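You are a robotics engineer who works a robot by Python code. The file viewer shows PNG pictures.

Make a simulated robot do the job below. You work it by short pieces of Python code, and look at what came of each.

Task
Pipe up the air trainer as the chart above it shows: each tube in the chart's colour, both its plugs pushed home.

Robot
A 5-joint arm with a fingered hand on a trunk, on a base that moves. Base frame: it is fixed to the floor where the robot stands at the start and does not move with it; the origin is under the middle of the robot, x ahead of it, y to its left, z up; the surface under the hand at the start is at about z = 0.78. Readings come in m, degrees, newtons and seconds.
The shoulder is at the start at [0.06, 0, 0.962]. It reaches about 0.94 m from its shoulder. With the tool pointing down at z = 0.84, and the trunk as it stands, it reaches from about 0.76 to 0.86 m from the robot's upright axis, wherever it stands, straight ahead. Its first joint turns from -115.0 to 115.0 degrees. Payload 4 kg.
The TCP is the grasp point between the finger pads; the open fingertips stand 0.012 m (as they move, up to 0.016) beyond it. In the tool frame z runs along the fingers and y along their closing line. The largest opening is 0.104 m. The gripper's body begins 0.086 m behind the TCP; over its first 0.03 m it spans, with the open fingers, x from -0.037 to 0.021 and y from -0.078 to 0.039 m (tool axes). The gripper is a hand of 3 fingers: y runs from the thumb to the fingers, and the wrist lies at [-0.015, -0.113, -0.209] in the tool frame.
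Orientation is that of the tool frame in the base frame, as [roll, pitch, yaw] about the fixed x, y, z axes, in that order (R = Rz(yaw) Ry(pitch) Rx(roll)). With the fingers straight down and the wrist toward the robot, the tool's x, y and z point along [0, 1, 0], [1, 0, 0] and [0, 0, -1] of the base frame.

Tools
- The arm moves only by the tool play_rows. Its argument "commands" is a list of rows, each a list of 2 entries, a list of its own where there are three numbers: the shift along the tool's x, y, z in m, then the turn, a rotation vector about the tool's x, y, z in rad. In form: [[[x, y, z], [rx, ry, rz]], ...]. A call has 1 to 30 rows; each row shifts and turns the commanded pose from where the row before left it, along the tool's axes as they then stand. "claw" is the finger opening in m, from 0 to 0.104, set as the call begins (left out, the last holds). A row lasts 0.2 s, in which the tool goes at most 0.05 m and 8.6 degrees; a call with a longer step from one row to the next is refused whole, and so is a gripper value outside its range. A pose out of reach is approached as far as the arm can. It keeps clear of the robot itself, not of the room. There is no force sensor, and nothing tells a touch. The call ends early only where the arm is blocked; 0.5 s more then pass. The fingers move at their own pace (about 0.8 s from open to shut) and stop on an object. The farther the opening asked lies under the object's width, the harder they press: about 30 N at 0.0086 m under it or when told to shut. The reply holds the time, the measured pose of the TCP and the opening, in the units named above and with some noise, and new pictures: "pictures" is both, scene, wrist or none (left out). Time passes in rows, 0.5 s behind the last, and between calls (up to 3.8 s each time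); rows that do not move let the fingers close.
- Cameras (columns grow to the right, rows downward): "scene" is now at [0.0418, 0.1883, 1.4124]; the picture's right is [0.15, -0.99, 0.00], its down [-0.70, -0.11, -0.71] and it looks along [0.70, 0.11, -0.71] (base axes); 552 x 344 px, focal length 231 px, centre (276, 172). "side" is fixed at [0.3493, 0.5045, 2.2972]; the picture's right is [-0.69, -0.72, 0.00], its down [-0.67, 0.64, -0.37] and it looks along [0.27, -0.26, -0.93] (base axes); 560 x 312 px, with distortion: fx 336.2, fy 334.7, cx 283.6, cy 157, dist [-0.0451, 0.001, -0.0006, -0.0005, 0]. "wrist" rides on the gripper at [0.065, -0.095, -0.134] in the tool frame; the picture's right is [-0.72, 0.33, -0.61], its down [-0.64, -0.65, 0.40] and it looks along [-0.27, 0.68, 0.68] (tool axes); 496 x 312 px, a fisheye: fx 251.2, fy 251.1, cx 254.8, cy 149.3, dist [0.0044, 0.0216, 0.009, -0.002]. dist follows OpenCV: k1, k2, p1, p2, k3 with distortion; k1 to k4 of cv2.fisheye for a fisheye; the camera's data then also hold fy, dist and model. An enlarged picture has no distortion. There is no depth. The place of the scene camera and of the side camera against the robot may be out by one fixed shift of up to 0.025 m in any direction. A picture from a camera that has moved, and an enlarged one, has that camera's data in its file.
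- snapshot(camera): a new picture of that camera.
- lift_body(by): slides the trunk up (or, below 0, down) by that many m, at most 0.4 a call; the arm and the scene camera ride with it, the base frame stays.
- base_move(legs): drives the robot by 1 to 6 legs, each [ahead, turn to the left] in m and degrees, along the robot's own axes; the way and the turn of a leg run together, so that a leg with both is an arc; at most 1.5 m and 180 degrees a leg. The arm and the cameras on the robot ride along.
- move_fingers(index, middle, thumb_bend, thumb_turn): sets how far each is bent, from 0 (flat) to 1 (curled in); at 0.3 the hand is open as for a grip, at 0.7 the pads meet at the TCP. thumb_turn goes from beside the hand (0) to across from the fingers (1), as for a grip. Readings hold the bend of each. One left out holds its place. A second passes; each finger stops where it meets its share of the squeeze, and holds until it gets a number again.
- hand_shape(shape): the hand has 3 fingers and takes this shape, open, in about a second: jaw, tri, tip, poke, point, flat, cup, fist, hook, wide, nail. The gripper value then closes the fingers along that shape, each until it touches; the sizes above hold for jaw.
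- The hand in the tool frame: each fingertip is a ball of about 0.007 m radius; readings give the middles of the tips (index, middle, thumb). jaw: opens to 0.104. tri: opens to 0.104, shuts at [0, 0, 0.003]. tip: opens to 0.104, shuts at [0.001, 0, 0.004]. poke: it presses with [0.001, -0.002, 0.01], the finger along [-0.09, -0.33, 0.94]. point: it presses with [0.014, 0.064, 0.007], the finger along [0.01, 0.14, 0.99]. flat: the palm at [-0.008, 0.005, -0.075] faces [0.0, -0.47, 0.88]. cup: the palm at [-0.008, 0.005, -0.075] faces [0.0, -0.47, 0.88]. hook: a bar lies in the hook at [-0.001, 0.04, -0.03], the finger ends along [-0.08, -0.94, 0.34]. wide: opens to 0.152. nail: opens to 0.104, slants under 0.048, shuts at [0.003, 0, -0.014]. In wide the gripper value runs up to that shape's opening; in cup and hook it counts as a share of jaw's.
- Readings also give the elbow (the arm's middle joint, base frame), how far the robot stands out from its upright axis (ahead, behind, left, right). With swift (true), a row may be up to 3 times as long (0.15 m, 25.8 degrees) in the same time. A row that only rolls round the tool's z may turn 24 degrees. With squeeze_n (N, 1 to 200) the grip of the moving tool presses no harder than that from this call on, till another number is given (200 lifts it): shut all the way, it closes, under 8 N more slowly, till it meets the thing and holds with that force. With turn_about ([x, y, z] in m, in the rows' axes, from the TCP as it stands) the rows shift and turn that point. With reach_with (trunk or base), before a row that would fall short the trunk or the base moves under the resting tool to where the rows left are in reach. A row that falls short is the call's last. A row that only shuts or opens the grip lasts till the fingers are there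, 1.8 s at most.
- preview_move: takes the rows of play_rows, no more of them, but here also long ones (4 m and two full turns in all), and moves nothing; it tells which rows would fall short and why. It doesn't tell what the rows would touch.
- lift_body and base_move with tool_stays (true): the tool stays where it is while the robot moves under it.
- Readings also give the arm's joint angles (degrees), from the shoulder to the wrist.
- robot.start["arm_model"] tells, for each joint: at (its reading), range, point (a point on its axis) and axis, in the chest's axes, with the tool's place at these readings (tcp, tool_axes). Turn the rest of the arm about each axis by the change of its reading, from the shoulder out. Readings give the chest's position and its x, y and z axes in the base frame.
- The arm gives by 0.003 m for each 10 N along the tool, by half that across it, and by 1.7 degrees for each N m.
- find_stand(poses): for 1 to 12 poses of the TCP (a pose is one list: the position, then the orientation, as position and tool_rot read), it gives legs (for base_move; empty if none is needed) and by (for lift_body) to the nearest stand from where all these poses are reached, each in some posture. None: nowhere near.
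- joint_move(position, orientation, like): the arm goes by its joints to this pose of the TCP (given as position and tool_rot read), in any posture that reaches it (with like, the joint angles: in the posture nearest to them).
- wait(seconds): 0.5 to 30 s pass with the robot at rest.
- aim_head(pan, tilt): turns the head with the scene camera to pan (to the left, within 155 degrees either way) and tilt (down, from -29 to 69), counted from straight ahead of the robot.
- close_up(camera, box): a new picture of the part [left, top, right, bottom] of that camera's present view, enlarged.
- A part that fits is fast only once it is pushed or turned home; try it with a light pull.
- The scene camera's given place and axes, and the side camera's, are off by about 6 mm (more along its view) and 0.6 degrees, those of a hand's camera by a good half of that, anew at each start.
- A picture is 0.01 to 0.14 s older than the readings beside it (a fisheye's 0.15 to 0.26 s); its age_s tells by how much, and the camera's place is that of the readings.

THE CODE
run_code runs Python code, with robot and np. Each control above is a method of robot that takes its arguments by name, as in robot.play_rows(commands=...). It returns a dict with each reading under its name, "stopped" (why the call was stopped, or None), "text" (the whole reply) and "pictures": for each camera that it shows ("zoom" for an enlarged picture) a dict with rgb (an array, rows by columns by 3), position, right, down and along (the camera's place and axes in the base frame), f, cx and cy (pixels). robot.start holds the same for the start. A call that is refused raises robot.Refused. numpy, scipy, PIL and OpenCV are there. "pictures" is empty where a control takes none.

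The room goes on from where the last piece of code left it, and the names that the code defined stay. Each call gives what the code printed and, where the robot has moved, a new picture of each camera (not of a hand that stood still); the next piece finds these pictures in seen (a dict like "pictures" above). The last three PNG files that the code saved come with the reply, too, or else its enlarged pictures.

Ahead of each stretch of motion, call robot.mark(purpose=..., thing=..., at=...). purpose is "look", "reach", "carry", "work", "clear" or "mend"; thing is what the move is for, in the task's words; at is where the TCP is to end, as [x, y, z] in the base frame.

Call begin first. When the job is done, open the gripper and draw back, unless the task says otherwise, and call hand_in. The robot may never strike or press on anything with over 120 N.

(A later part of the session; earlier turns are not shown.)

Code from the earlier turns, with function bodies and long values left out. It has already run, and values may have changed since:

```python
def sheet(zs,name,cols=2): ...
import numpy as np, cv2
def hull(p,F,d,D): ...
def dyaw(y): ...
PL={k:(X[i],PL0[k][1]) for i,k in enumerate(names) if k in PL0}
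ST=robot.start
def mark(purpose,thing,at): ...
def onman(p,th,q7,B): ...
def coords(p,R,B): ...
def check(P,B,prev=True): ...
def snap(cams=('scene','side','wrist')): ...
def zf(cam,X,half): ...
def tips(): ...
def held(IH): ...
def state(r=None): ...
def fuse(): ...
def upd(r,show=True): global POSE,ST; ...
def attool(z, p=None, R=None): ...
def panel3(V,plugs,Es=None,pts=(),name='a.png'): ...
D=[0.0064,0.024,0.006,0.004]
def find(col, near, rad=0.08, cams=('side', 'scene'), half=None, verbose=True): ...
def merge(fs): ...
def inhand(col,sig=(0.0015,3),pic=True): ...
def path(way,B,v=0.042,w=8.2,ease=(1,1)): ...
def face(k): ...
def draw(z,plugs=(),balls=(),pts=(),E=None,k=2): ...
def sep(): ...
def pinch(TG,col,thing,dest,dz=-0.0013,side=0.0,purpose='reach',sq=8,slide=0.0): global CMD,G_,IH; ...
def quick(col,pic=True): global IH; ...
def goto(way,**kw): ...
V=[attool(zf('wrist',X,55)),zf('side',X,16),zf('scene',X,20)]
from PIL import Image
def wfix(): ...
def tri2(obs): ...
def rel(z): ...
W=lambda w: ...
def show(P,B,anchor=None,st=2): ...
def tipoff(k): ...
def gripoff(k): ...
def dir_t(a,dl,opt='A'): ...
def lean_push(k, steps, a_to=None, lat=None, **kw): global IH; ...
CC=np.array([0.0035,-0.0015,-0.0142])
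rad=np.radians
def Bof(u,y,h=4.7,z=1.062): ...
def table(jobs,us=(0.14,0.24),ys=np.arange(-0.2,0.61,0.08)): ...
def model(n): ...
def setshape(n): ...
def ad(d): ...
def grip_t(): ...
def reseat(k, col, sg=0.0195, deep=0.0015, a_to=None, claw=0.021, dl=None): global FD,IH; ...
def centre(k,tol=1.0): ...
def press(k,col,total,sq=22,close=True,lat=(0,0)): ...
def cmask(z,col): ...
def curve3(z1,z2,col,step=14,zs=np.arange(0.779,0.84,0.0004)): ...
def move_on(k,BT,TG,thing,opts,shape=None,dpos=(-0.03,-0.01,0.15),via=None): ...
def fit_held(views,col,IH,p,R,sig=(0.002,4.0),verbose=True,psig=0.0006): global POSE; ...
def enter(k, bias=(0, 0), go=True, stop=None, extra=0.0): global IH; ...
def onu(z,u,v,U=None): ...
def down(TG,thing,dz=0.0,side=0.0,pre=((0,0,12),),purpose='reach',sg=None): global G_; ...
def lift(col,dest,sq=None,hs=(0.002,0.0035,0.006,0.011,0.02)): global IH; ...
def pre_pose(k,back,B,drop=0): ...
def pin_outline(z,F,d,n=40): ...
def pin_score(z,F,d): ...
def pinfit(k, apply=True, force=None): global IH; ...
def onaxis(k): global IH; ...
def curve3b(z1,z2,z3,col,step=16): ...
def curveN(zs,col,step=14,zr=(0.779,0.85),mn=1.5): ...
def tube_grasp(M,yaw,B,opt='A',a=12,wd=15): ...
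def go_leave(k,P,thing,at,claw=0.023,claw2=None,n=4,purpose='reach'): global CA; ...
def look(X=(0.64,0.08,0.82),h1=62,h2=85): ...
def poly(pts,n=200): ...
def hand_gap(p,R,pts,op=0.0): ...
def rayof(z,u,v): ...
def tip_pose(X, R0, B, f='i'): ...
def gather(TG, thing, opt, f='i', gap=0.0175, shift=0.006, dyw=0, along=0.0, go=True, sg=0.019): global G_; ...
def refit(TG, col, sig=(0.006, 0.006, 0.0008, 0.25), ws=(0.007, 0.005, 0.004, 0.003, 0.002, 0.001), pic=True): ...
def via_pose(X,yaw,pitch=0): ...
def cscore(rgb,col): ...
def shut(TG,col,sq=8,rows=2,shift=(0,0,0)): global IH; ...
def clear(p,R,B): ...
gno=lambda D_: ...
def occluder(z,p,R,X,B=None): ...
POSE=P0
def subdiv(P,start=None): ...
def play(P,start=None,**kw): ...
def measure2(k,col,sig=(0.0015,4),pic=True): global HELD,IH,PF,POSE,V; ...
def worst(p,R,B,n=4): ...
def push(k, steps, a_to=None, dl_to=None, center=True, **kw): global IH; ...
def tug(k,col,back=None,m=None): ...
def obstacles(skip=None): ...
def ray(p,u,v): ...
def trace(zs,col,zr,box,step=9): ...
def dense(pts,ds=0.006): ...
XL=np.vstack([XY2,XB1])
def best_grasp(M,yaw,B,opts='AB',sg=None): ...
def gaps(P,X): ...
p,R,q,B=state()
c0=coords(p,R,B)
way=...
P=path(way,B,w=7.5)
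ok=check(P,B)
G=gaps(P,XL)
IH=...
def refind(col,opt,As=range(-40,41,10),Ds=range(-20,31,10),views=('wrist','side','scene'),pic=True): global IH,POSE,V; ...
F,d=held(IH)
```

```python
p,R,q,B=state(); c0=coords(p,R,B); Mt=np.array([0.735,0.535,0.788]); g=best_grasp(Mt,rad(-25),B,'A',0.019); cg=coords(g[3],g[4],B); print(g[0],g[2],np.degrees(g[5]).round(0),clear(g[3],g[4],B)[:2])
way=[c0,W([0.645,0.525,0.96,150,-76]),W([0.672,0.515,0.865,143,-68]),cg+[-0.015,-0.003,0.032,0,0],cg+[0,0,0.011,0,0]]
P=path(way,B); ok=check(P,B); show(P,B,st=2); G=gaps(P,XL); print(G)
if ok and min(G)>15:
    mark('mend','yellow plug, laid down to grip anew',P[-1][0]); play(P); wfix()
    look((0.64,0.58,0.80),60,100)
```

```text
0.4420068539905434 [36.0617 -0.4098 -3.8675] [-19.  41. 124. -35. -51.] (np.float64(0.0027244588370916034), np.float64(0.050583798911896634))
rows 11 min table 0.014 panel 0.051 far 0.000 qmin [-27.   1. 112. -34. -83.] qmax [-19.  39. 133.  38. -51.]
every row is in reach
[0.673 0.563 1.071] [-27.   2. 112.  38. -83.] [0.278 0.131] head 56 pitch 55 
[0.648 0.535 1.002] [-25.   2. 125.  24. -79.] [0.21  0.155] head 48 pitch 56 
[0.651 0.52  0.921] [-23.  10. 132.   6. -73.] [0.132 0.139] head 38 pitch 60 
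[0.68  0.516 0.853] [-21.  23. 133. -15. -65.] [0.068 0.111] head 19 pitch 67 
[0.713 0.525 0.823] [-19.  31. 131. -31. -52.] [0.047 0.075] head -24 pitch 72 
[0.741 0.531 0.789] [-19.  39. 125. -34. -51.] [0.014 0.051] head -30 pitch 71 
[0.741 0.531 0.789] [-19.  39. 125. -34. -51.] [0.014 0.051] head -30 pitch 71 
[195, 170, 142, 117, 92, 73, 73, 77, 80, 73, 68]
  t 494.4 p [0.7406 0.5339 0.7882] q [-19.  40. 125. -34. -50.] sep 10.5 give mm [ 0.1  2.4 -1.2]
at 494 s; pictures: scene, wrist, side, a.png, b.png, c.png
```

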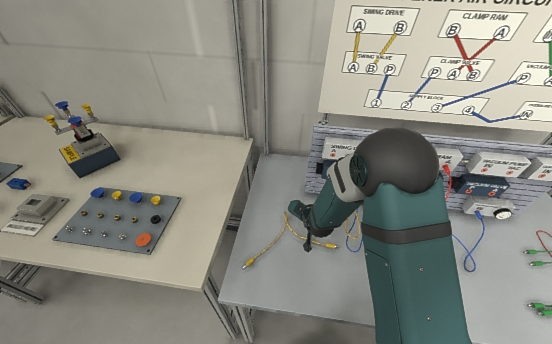

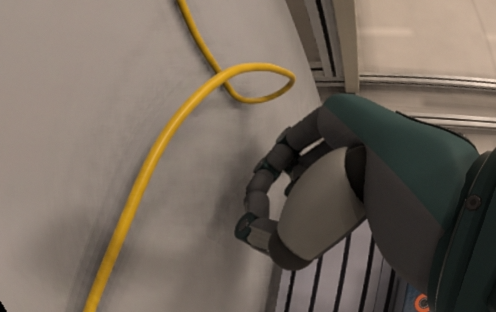

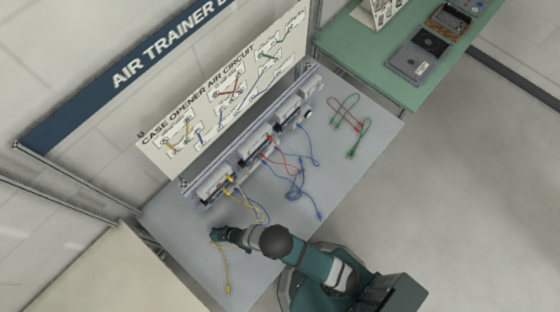

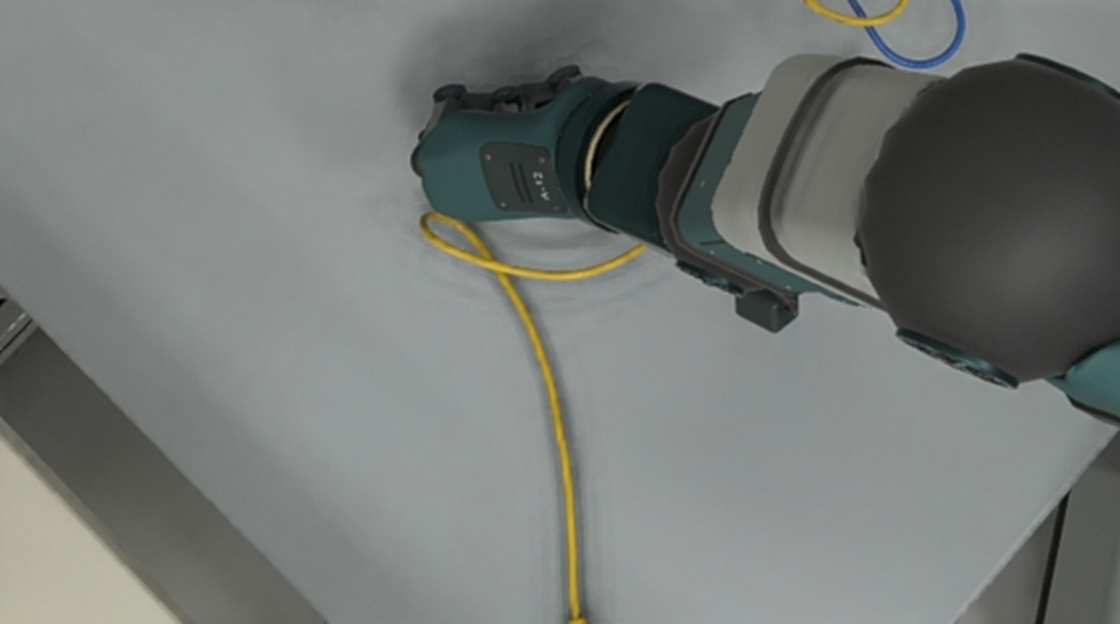

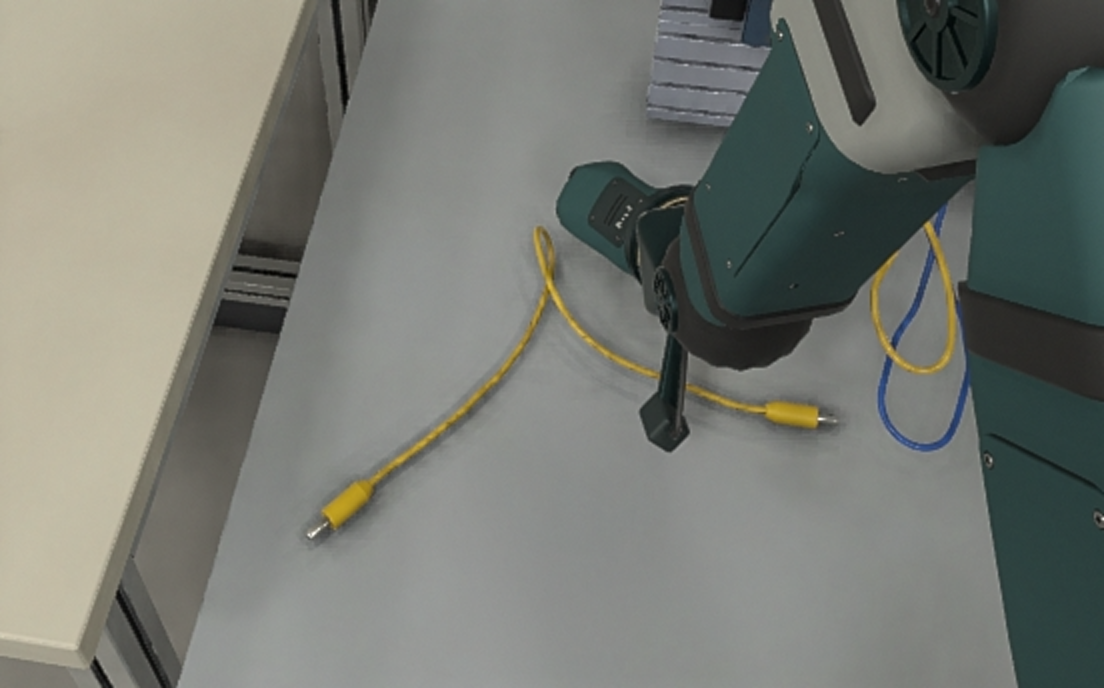

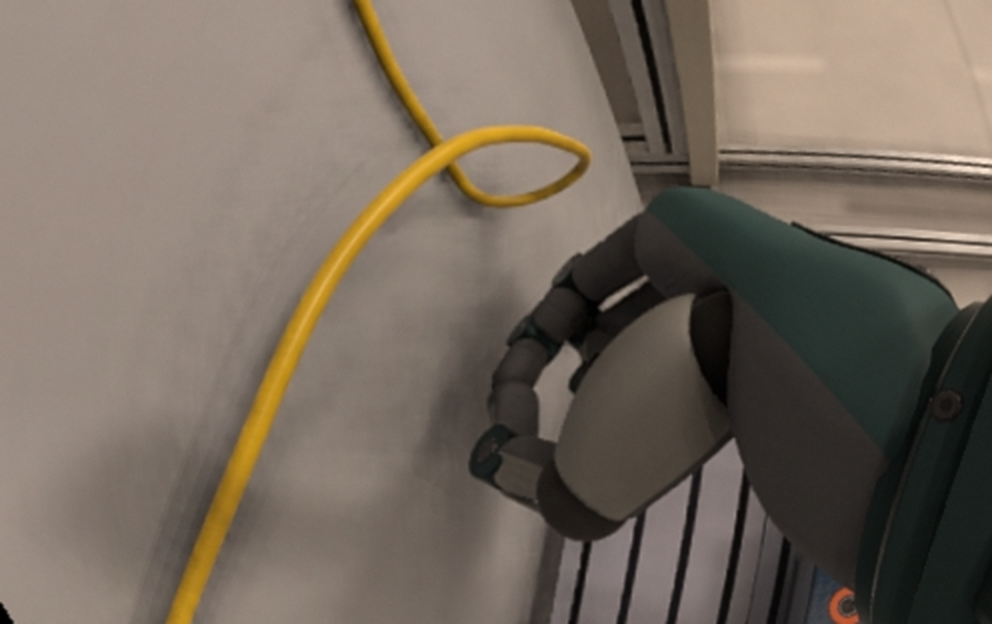

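```python
snap(); X=np.array([0.70,0.585,0.81]); Z3=[attool(zf('wrist',X,70)),zf('side',X,22),zf('scene',X,32)]
sheet([draw(z) for z in Z3],'a.png',3)
for n_,near in (('Y1a',[.62,.44,.788]),('Y1b',[.53,.69,.788])):
    fs=find('Y',np.array(near),0.06); PL[n_]=merge(fs)
XC=curveN(Z3,'Y',step=16,zr=(0.779,0.87),mn=1.0); print(XC.round(3))
```

```text
  found Y scene [0.6333 0.4317 0.788 ] yaw -86.0 good edges 99
  found Y side [0.5208 0.6751 0.788 ] yaw 146.3 good edges 97
  found Y scene [0.521  0.6748 0.788 ] yaw 146.1 good edges 99
[[0.643 0.557 0.804]
 [0.657 0.597 0.783]
 [0.641 0.554 0.806]
 [0.654 0.597 0.784]
 [0.644 0.559 0.805]
 [0.661 0.596 0.784]
 [0.664 0.595 0.784]
 [0.644 0.561 0.806]
 [0.667 0.595 0.784]
 [0.645 0.563 0.806]
 [0.669 0.594 0.784]
 [0.672 0.594 0.784]
 [0.683 0.593 0.779]
 [0.677 0.593 0.784]
 [0.681 0.593 0.784]
 [0.685 0.593 0.783]
 [0.678 0.592 0.788]
 [0.688 0.592 0.784]
 [0.677 0.592 0.791]
 [0.693 0.592 0.784]
 [0.699 0.592 0.783]
 [0.675 0.592 0.795]
 [0.702 0.592 0.785]
 [0.674 0.592 0.798]
 [0.706 0.593 0.786]
 [0.673 0.592 0.802]
 [0.673 0.592 0.805]
 [0.709 0.593 0.791]
 [0.67  0.592 0.807]
 [0.673 0.59  0.807]
 [0.709 0.594 0.795]
 [0.672 0.591 0.81 ]
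 [0.709 0.594 0.798]
 [0.671 0.59  0.813]
 [0.669 0.588 0.816]
 [0.706 0.593 0.803]
 [0.672 0.589 0.818]
 [0.703 0.592 0.807]
 [0.675 0.591 0.819]
 [0.715 0.604 0.808]
 [0.677 0.591 0.821]
 [0.712 0.604 0.812]
 [0.688 0.598 0.82 ]
 [0.709 0.604 0.815]
 [0.694 0.6   0.821]
 [0.703 0.603 0.819]]
at 494 s; pictures: none, as the robot has not moved
```

```python
sheet([draw(Z3[0],pts=list(XC),k=2),draw(Z3[1],pts=list(XC),k=1),draw(Z3[2],pts=list(XC),k=1)],'d.png',3)
p,R,q,B=state()
for M_,yw in (([0.699,0.602,0.82],20),([0.683,0.596,0.821],35),([0.66,0.578,0.815],48)):
  for opt,ya in (('A',yw),('B',yw),('A',yw+180),('B',yw+180)):
    for a_ in (12,35):
      print(M_,opt,ya,a_,end=''); tube_grasp(np.array(M_),rad(ya),B,opt,a_)
```

```text
[0.699, 0.602, 0.82] A 20 12  tube grasp [ 29. -18. -31.] [-27.  36. 115.  -2. -61.] [0.024 0.108]
[0.699, 0.602, 0.82] A 20 35  tube grasp [ 41.  -1. -37.] [-27.  37. 127. -37. -56.] [0.034 0.112]
[0.699, 0.602, 0.82] B 20 12  tube grasp [-10.   1. -66.] [-27.  63.  60.  94. 164.] [ 0.035 -0.011]
[0.699, 0.602, 0.82] B 20 35  tube grasp [30.  1. 63.] [-22.  37. 126. -29.  44.] [0.033 0.058]
[0.699, 0.602, 0.82] A 200 12  tube grasp [ 30. -15. -37.] [-24.  62.  63.  91. 122.] [0.026 0.014]
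[0.699, 0.602, 0.82] A 200 35  tube grasp [ 41.  -1. -40.] [-24.  81.  31. 120. 124.] [0.034 0.012]
[0.699, 0.602, 0.82] B 200 12  tube grasp [18. 32. 35.] [ -29.   55.   75.   66. -102.] [0.015 0.075]
[0.699, 0.602, 0.82] B 200 35  tube grasp [44.  1. 60.] [ -29.   93.   12.  129. -121.] [0.029 0.019]
[0.683, 0.596, 0.821] A 35 12  tube grasp [ 27. -24. -39.] [-28.  34. 115.   4. -67.] [0.021 0.118]
[0.683, 0.596, 0.821] A 35 35  tube grasp [ 35. -17. -43.] [-28.  33. 122. -13. -66.] [0.026 0.121]
[0.683, 0.596, 0.821] B 35 12  tube grasp [22. 28. 23.] [-22.  34. 117.   8.  70.] [0.018 0.069]
[0.683, 0.596, 0.821] B 35 35  tube grasp [41.  1. 40.] [-22.  39. 133. -44.  56.] [0.031 0.069]
[0.683, 0.596, 0.821] A 215 12  tube grasp [ 23. -27. -40.] [-24.  50.  83.  69. 111.] [0.02  0.032]
[0.683, 0.596, 0.821] A 215 35  tube grasp [ 42.  -1. -54.] [-24.  76.  42. 116. 123.] [0.035 0.018]
[0.683, 0.596, 0.821] B 215 12  tube grasp [26.  1. 58.] [ -29.   70.   51.  102. -140.] [0.034 0.04 ]
[0.683, 0.596, 0.821] B 215 35  tube grasp [42.  1. 47.] [ -30.   87.   23.  123. -123.] [0.03  0.037]
[0.66, 0.578, 0.815] A 48 12  tube grasp [-23. -22.  27.] [ -29.   53.   81.   71. -120.] [0.016 0.088]
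[0.66, 0.578, 0.815] A 48 35  tube grasp [-20.  -8.  47.] [ -29.   57.   74.   83. -144.] [0.025 0.048]
[0.66, 0.578, 0.815] B 48 12  tube grasp [27.  2. 35.] [-22.  34. 134. -31.  42.] [0.028 0.084]
[0.66, 0.578, 0.815] B 48 35  tube grasp [40.  1. 27.] [-21.  38. 137. -47.  54.] [0.026 0.088]
[0.66, 0.578, 0.815] A 228 12  tube grasp [-18. -29.  11.] [-21.  33. 120.   9.  67.] [0.012 0.088]
[0.66, 0.578, 0.815] A 228 35  tube grasp [ 44.  -1. -67.] [-24.  70.  55. 109. 121.] [0.028 0.007]
[0.66, 0.578, 0.815] B 228 12  tube grasp [24.  1. 46.] [ -29.   64.   65.   94. -143.] [0.028 0.04 ]
[0.66, 0.578, 0.815] B 228 35  tube grasp [41.  1. 34.] [ -29.   75.   48.  109. -124.] [0.025 0.053]
at 494 s; pictures: none, as the robot has not moved
```

```python
Image.fromarray(draw(Z3[0],pts=list(XC),k=2)['rgb']).save('a.png')
sheet([draw(Z3[1],pts=list(XC),k=2),draw(Z3[2],pts=list(XC),k=2)],'b.png',1)
```

```text
at 494 s; pictures: a.png, b.png
```

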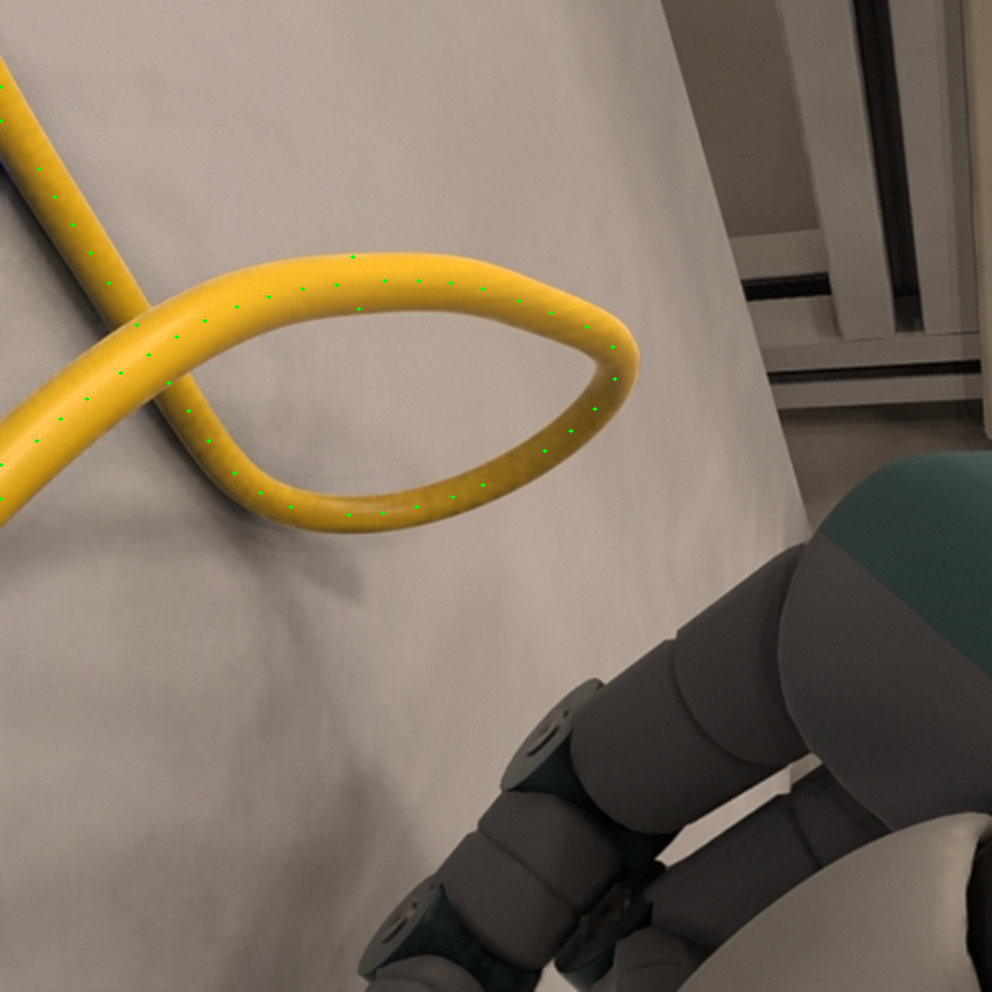

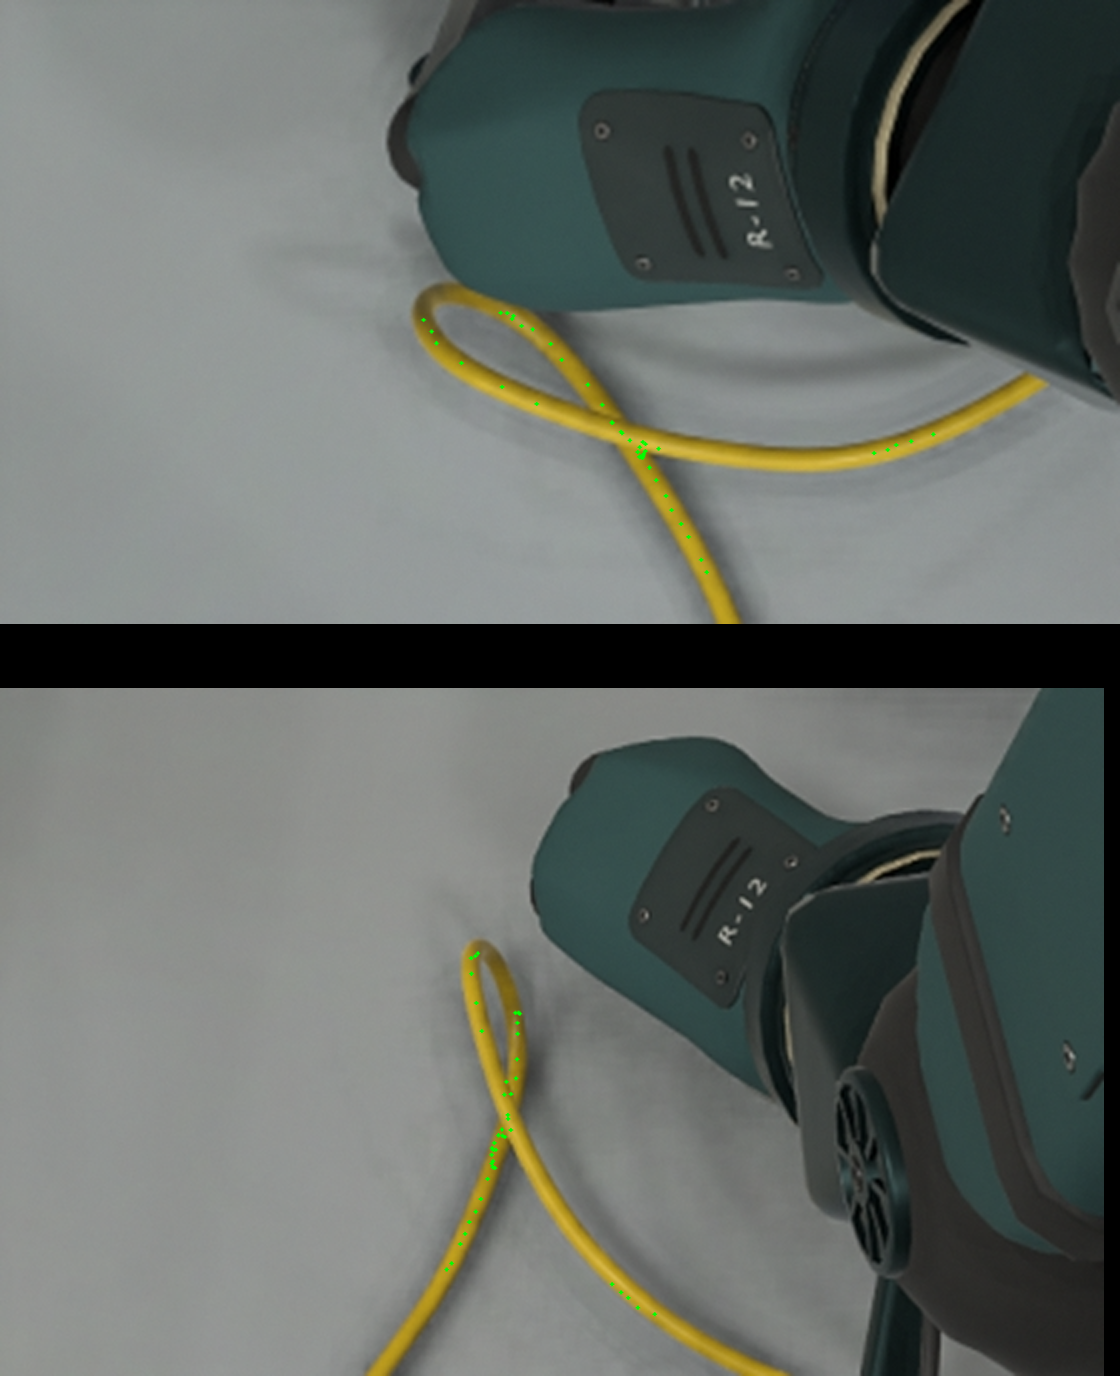

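```python
p,R,q,B=state(); c0=coords(p,R,B); Mc=np.array([0.694,0.5995,0.809]); gp,gR=tube_grasp(Mc,rad(10),B,'A',30,wd=25); cg=coords(gp,gR,B)
print(cg[:3],np.degrees(cg[3:]),np.degrees(c0[3:]),'closing line',np.degrees(np.arctan2(gR[1,1],gR[0,1])))
way=[c0,c0+[0,0.005,0.04,0,0],cg+[0,-0.012,0.043,0,0],cg+[0,0,0.03,0,0]]
P=path(way,B,v=0.03); ok=check(P,B); print(gaps(P,XC),gaps([(gp,gR)],XC),hand_gap(gp,gR,XC))
if ok:
    mark('mend','yellow tube, by its middle',gp); play(P,claw=0.023,squeeze_n=14)
    snap(); T=tips(); Z3=[attool(zf('wrist',Mc,60)),zf('side',Mc,18),zf('scene',Mc,26)]
    Tg=[gp+gR@np.array(ST['fingertips'][i]) for i in(0,2)]; print(np.round(Tg,3))
    Image.fromarray(draw(Z3[0],pts=list(XC),balls=[(t,.007) for t in Tg],k=2)['rgb']).save('a.png')
```

```text
tube grasp [ 33.  -0. -33.] [-27.  37. 125. -30. -47.] [0.023 0.116]
[0.7041 0.5967 0.7983] [132.4255 -47.1289] [130.5932 -50.4977] closing line 66.56710935278012
rows 6 min table 0.025 panel 0.052 far 0.000 qmin [-27.  30. 125. -32. -50.] qmax [-19.  38. 128. -25. -47.]
every row is in reach
[27, 42, 34, 24, 20, 12] [-1] (np.float64(-0.0005983146901732232), 8)
  t 496.1 p [0.7024 0.5939 0.8291] q [-26.  32. 127. -26. -47.] sep 38.9 give mm [-2.  -2.7  0.8]
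[[0.704 0.618 0.809]
 [0.687 0.583 0.809]]
at 496 s; pictures: scene, wrist, side, a.png
```

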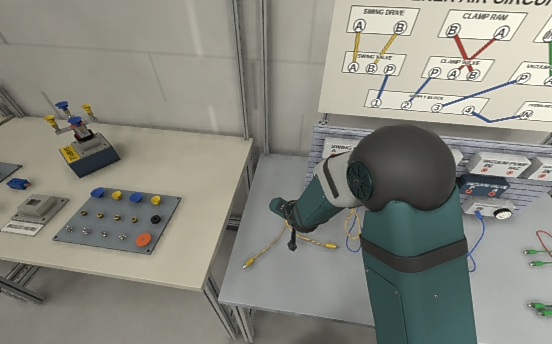

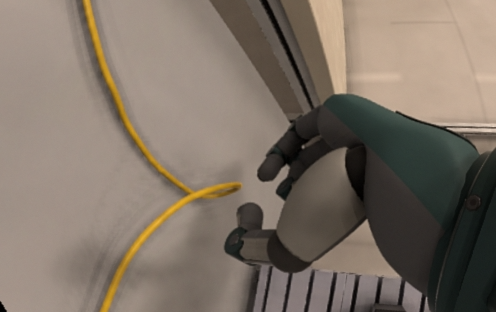

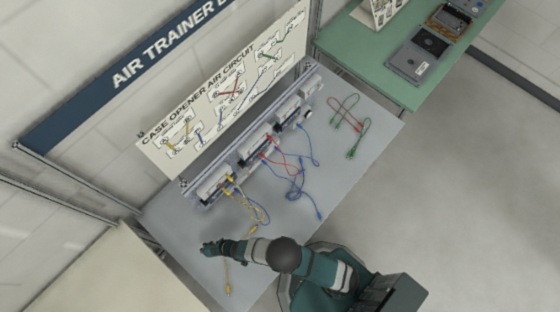

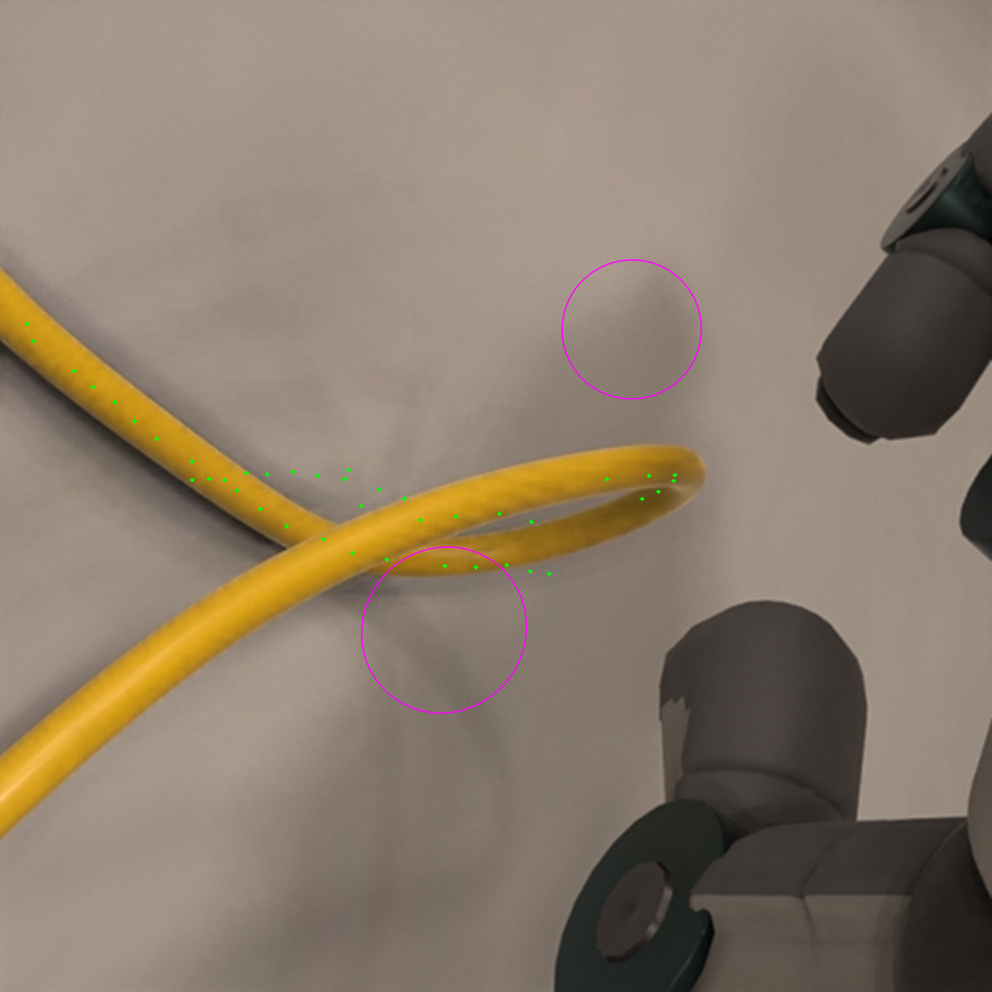

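```python
p,R,q,B=state(); P=path([coords(p,R,B),cg+[0,0.001,-0.001,0,0]],B,v=0.016); play(P)
upd(robot.play_rows(commands=[[[0,0,0],[0,0,0]]],claw=0.0,squeeze_n=14,pictures='none'),show=False); print(sep()); z1=wfix()
p,R,q,B=state(); c0=coords(p,R,B)
way=[c0,c0+[0,0,0.04,0,0],W([0.715,0.585,0.95,138,-45]),W([0.75,0.575,1.05,142,-40])]
P=path(way,B); ok=check(P,B)
mark('mend','yellow tube, by its middle',P[-1][0]); play(P[:2]); z2=wfix(); sheet([z1,z2],'a.png')
```

```text
t 497.3 p [0.7048 0.5977 0.7973] q [-26.  37. 125. -30. -47.] sep 38.9 give mm [ 0.6 -0.  -0.1]
11.523020437367975
rows 8 min table 0.041 panel 0.060 far 0.000 qmin [-27.  12. 104. -27. -47.] qmax [-22.  34. 126.  25. -40.]
every row is in reach
  t 500.5 p [0.7053 0.5987 0.8533] q [-27.  28. 126. -22. -47.] sep 10.4 give mm [-0.   1.4  0.9]
at 501 s; pictures: scene, wrist, side, a.png
```

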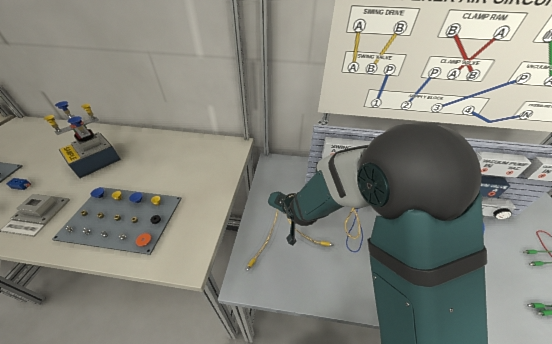

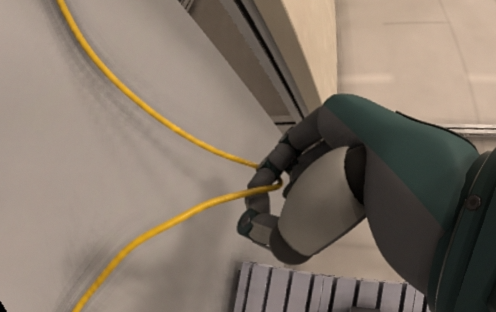

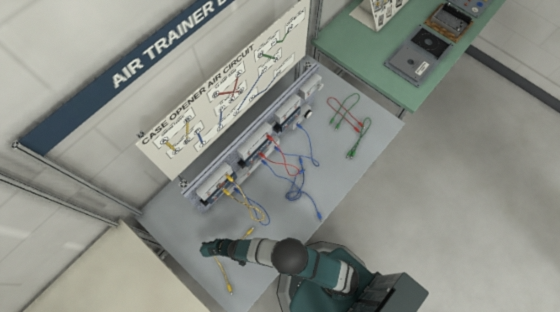

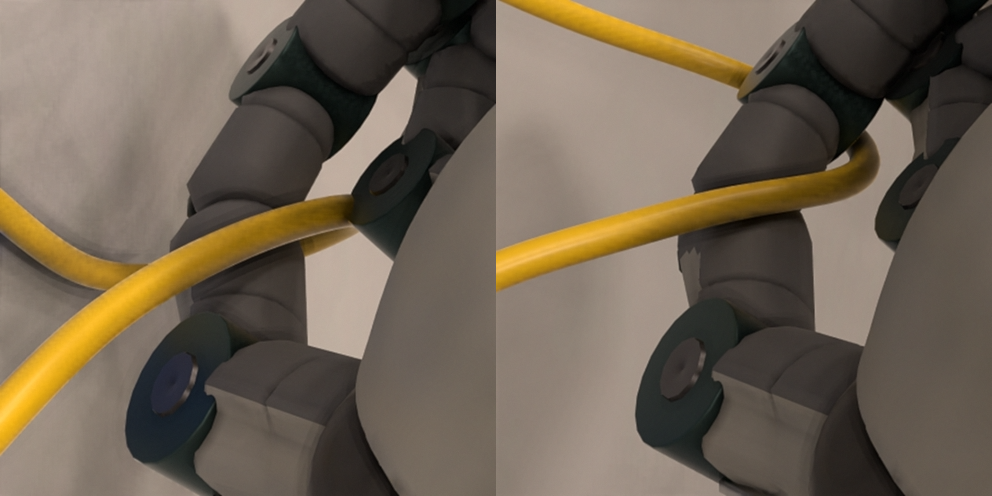

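```python
play(P[2:],start=P[1]); r=upd(robot.wait(seconds=0.8),show=False)
look((0.72,0.58,0.9),60,100)
```

```text
t 502.5 p [0.7489 0.5775 1.0492] q [-22.  12. 105.  25. -40.] sep 10.4 give mm [-0.8  2.6 -0.8]
at 504 s; pictures: scene, wrist, side, a.png, b.png, c.png
```

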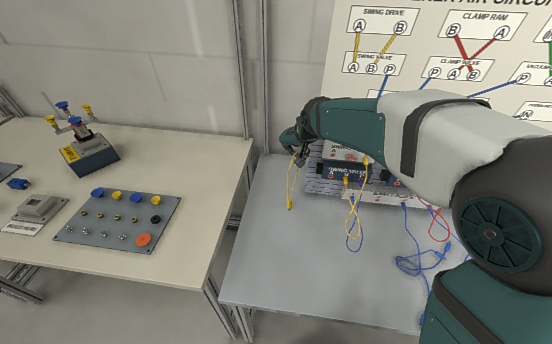

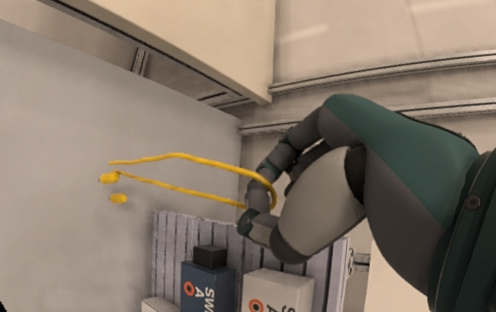

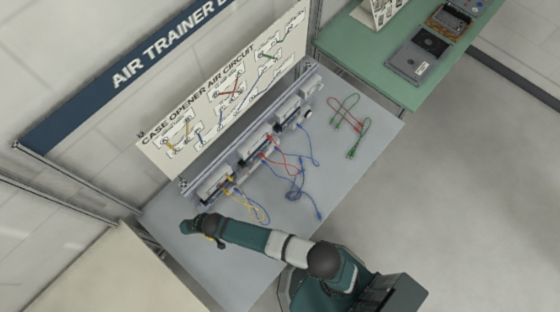

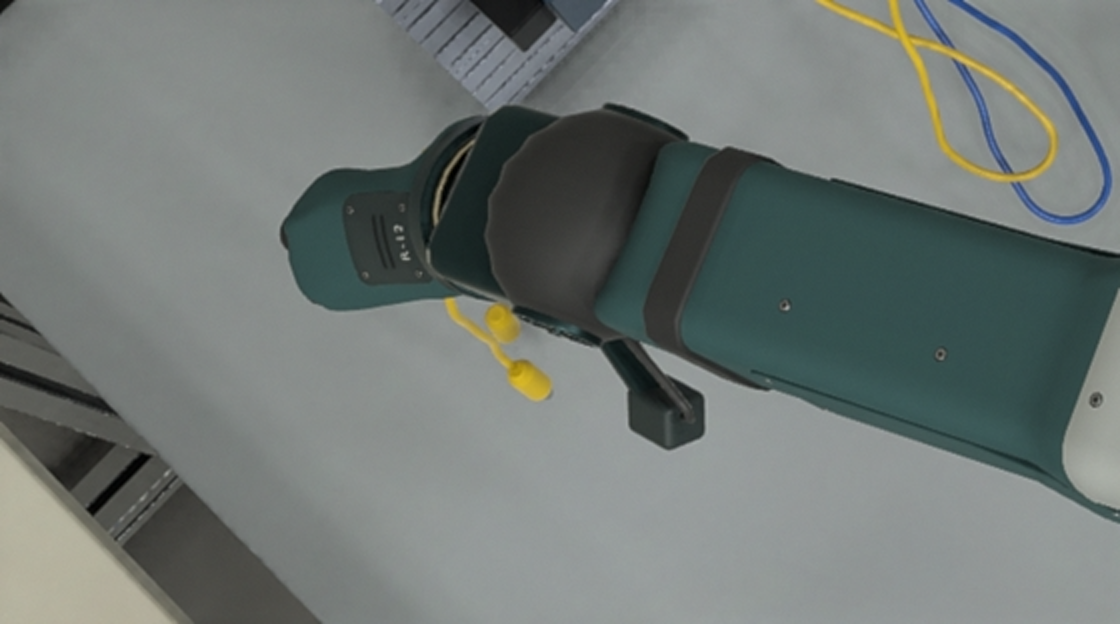

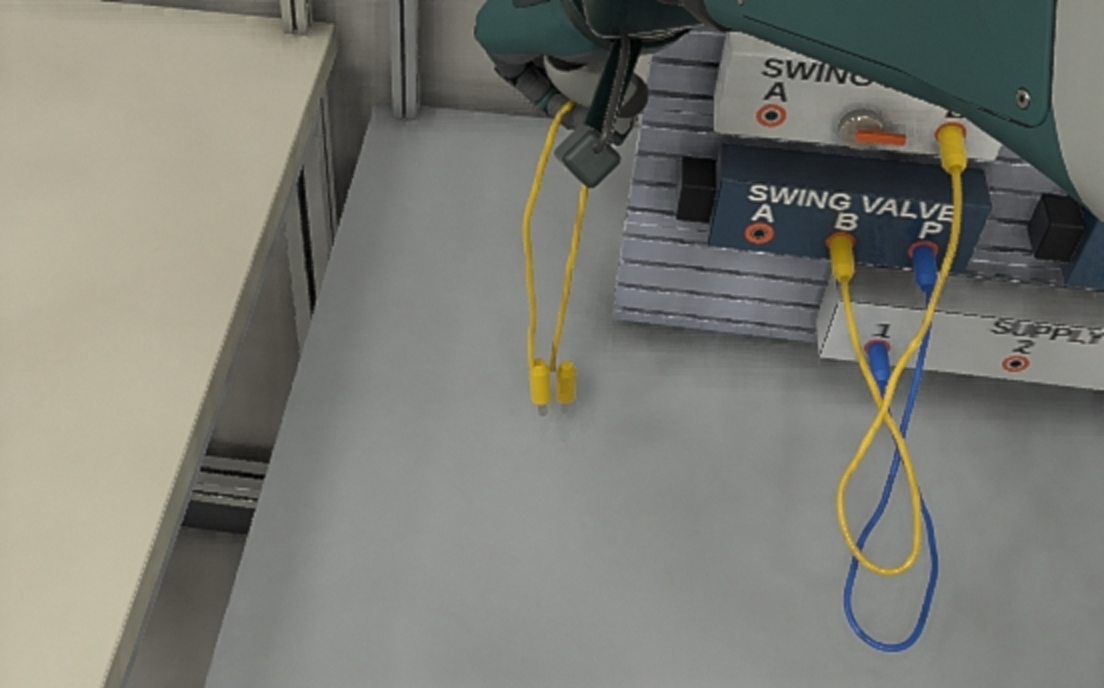

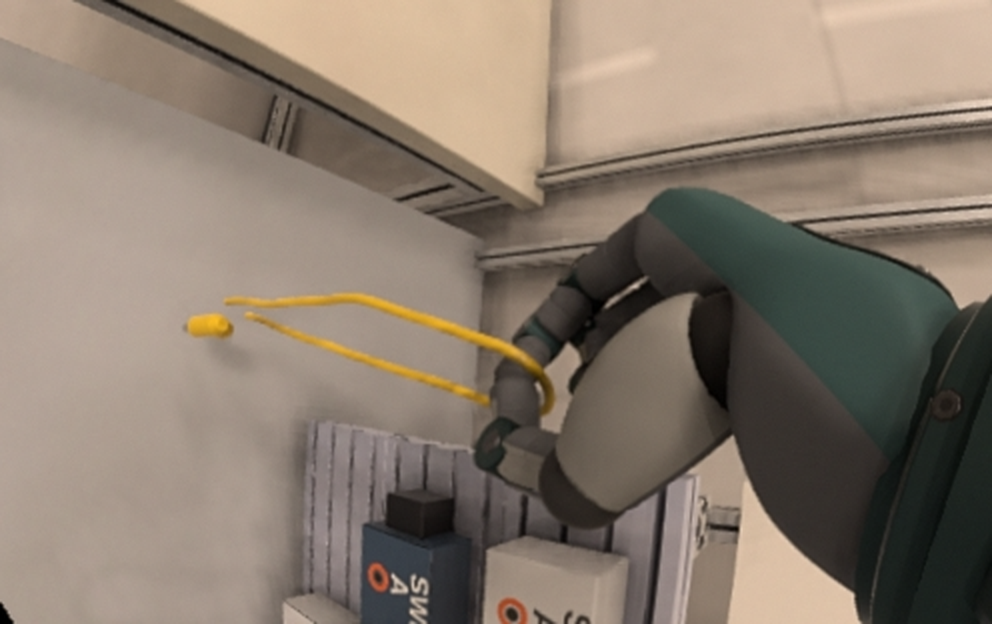

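```python
r=upd(robot.wait(seconds=1.0),show=False); snap(); X=np.array([0.735,0.585,0.84]); Z3=[zf('side',X,16),zf('scene',X,24),attool(zf('wrist',X,50))]
sheet([draw(z,k=1,pts=[X]) for z in Z3],'a.png',3)
```

```text
at 510 s; pictures: scene, wrist, side, a.png
```

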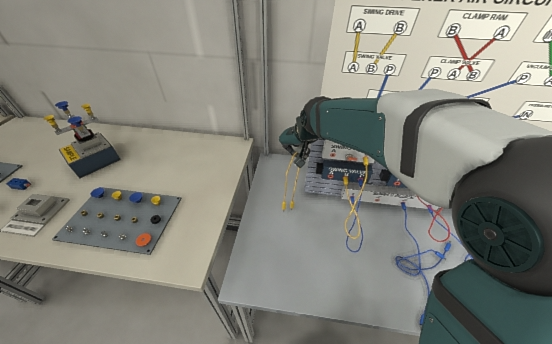

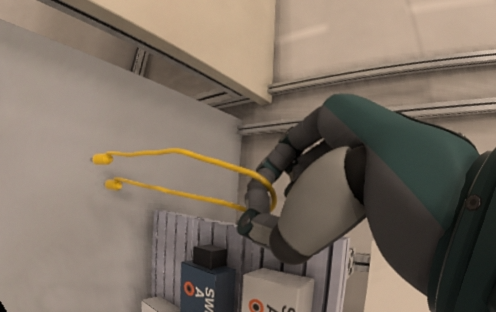

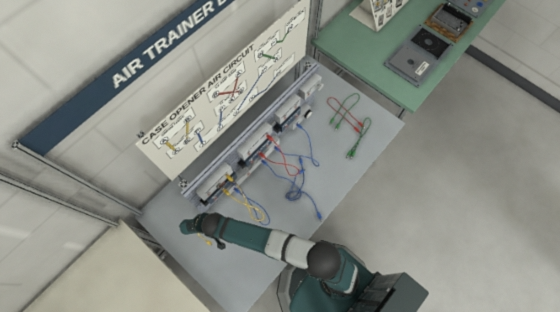

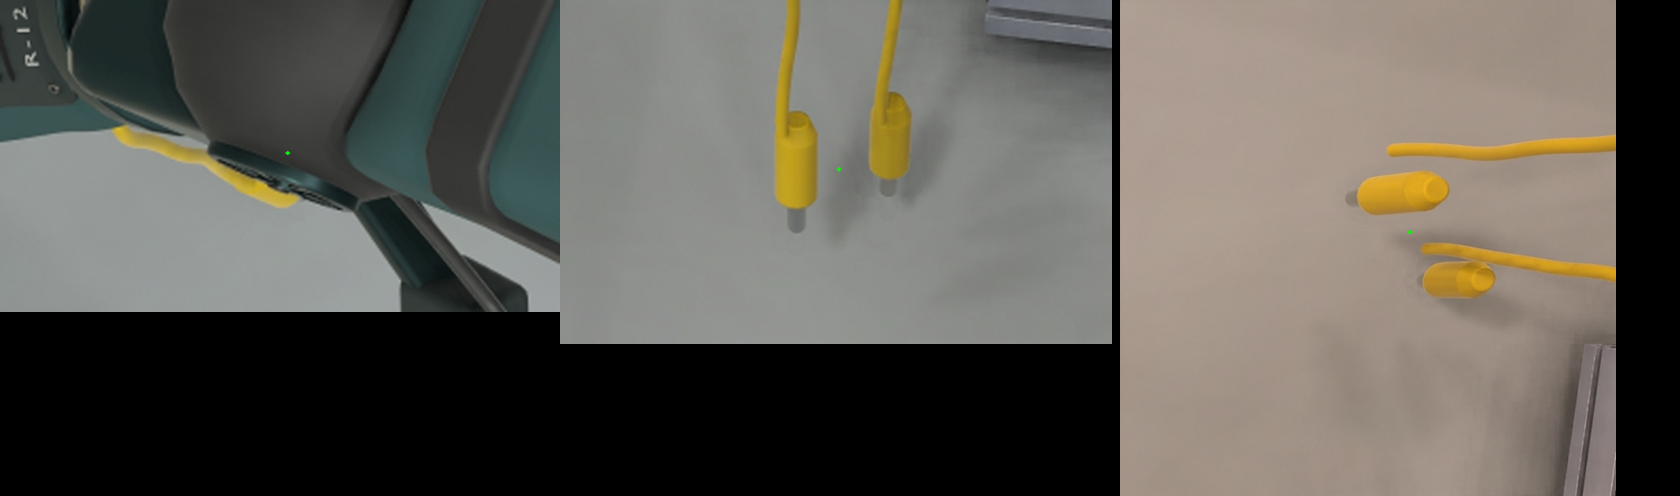

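```python
for a,b in (((237,232),(226,199)),((328,195),(297,282))): print(tri2([(Z3[1],*a),(Z3[2],*b)]))
p,R,q,B=state(); print(p+R@CC,np.degrees(coords(p,R,B)[3:]))
```

```text
(array([0.7181, 0.5939, 0.8268]), [array([2.1, 0.4]), array([ 0.6, -2. ])])
(array([0.757 , 0.5697, 0.8029]), [array([2.5, 0.1]), array([ 0.2, -2.1])])
[0.7417 0.5815 1.0612] [141.7899 -39.681 ]
at 510 s; pictures: none, as the robot has not moved
```

```python
def ringc(X,pit,q5):
    p_=np.array(X,float)
    for i in range(4): R_=onman(p_,rad(pit),rad(q5),B); p_=np.array(X)-R_@CC
    return np.r_[p_,rad(pit),rad(q5)]
p,R,q,B=state(); c0=coords(p,R,B); T0=np.array([0.768,0.553]); u_=dyaw(rad(153))[:2]
way=[c0,ringc([*T0,1.048],143,-8)]
for th,L_ in ((8,0.238),(22,0.236),(40,0.236),(60,0.238),(80,0.243)):
    way.append(ringc([*(T0+u_*L_*np.sin(rad(th))),0.781+L_*np.cos(rad(th))],146+th*0.08,-2+th*0.05))
P=path(way,B,v=0.03,w=7); ok=check(P,B); print(np.round(way[-1],3),gaps(P,XL))
if ok:
    mark('mend','yellow tube, laid with its pins toward the panel',P[-1][0]); play(P); look((0.66,0.6,0.80),50,90)
```

```text
rows 19 min table 0.032 panel 0.009 far 0.000 qmin [-39.  12. 102.  -4. -37.] qmax [-16.  28. 128.  25.   2.]
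every row is in reach
[0.556 0.659 0.809 2.66  0.035] [172, 165, 159, 155, 154, 154, 159, 164, 174, 185, 194, 201, 208, 215, 220, 217, 214, 213, 212]
  t 518.1 p [0.5574 0.6565 0.8098] q [-39.  28. 128.  -4.   2.] sep 10.4 give mm [ 1.3 -2.6  1.3]
at 519 s; pictures: scene, wrist, side, a.png, b.png, c.png
```

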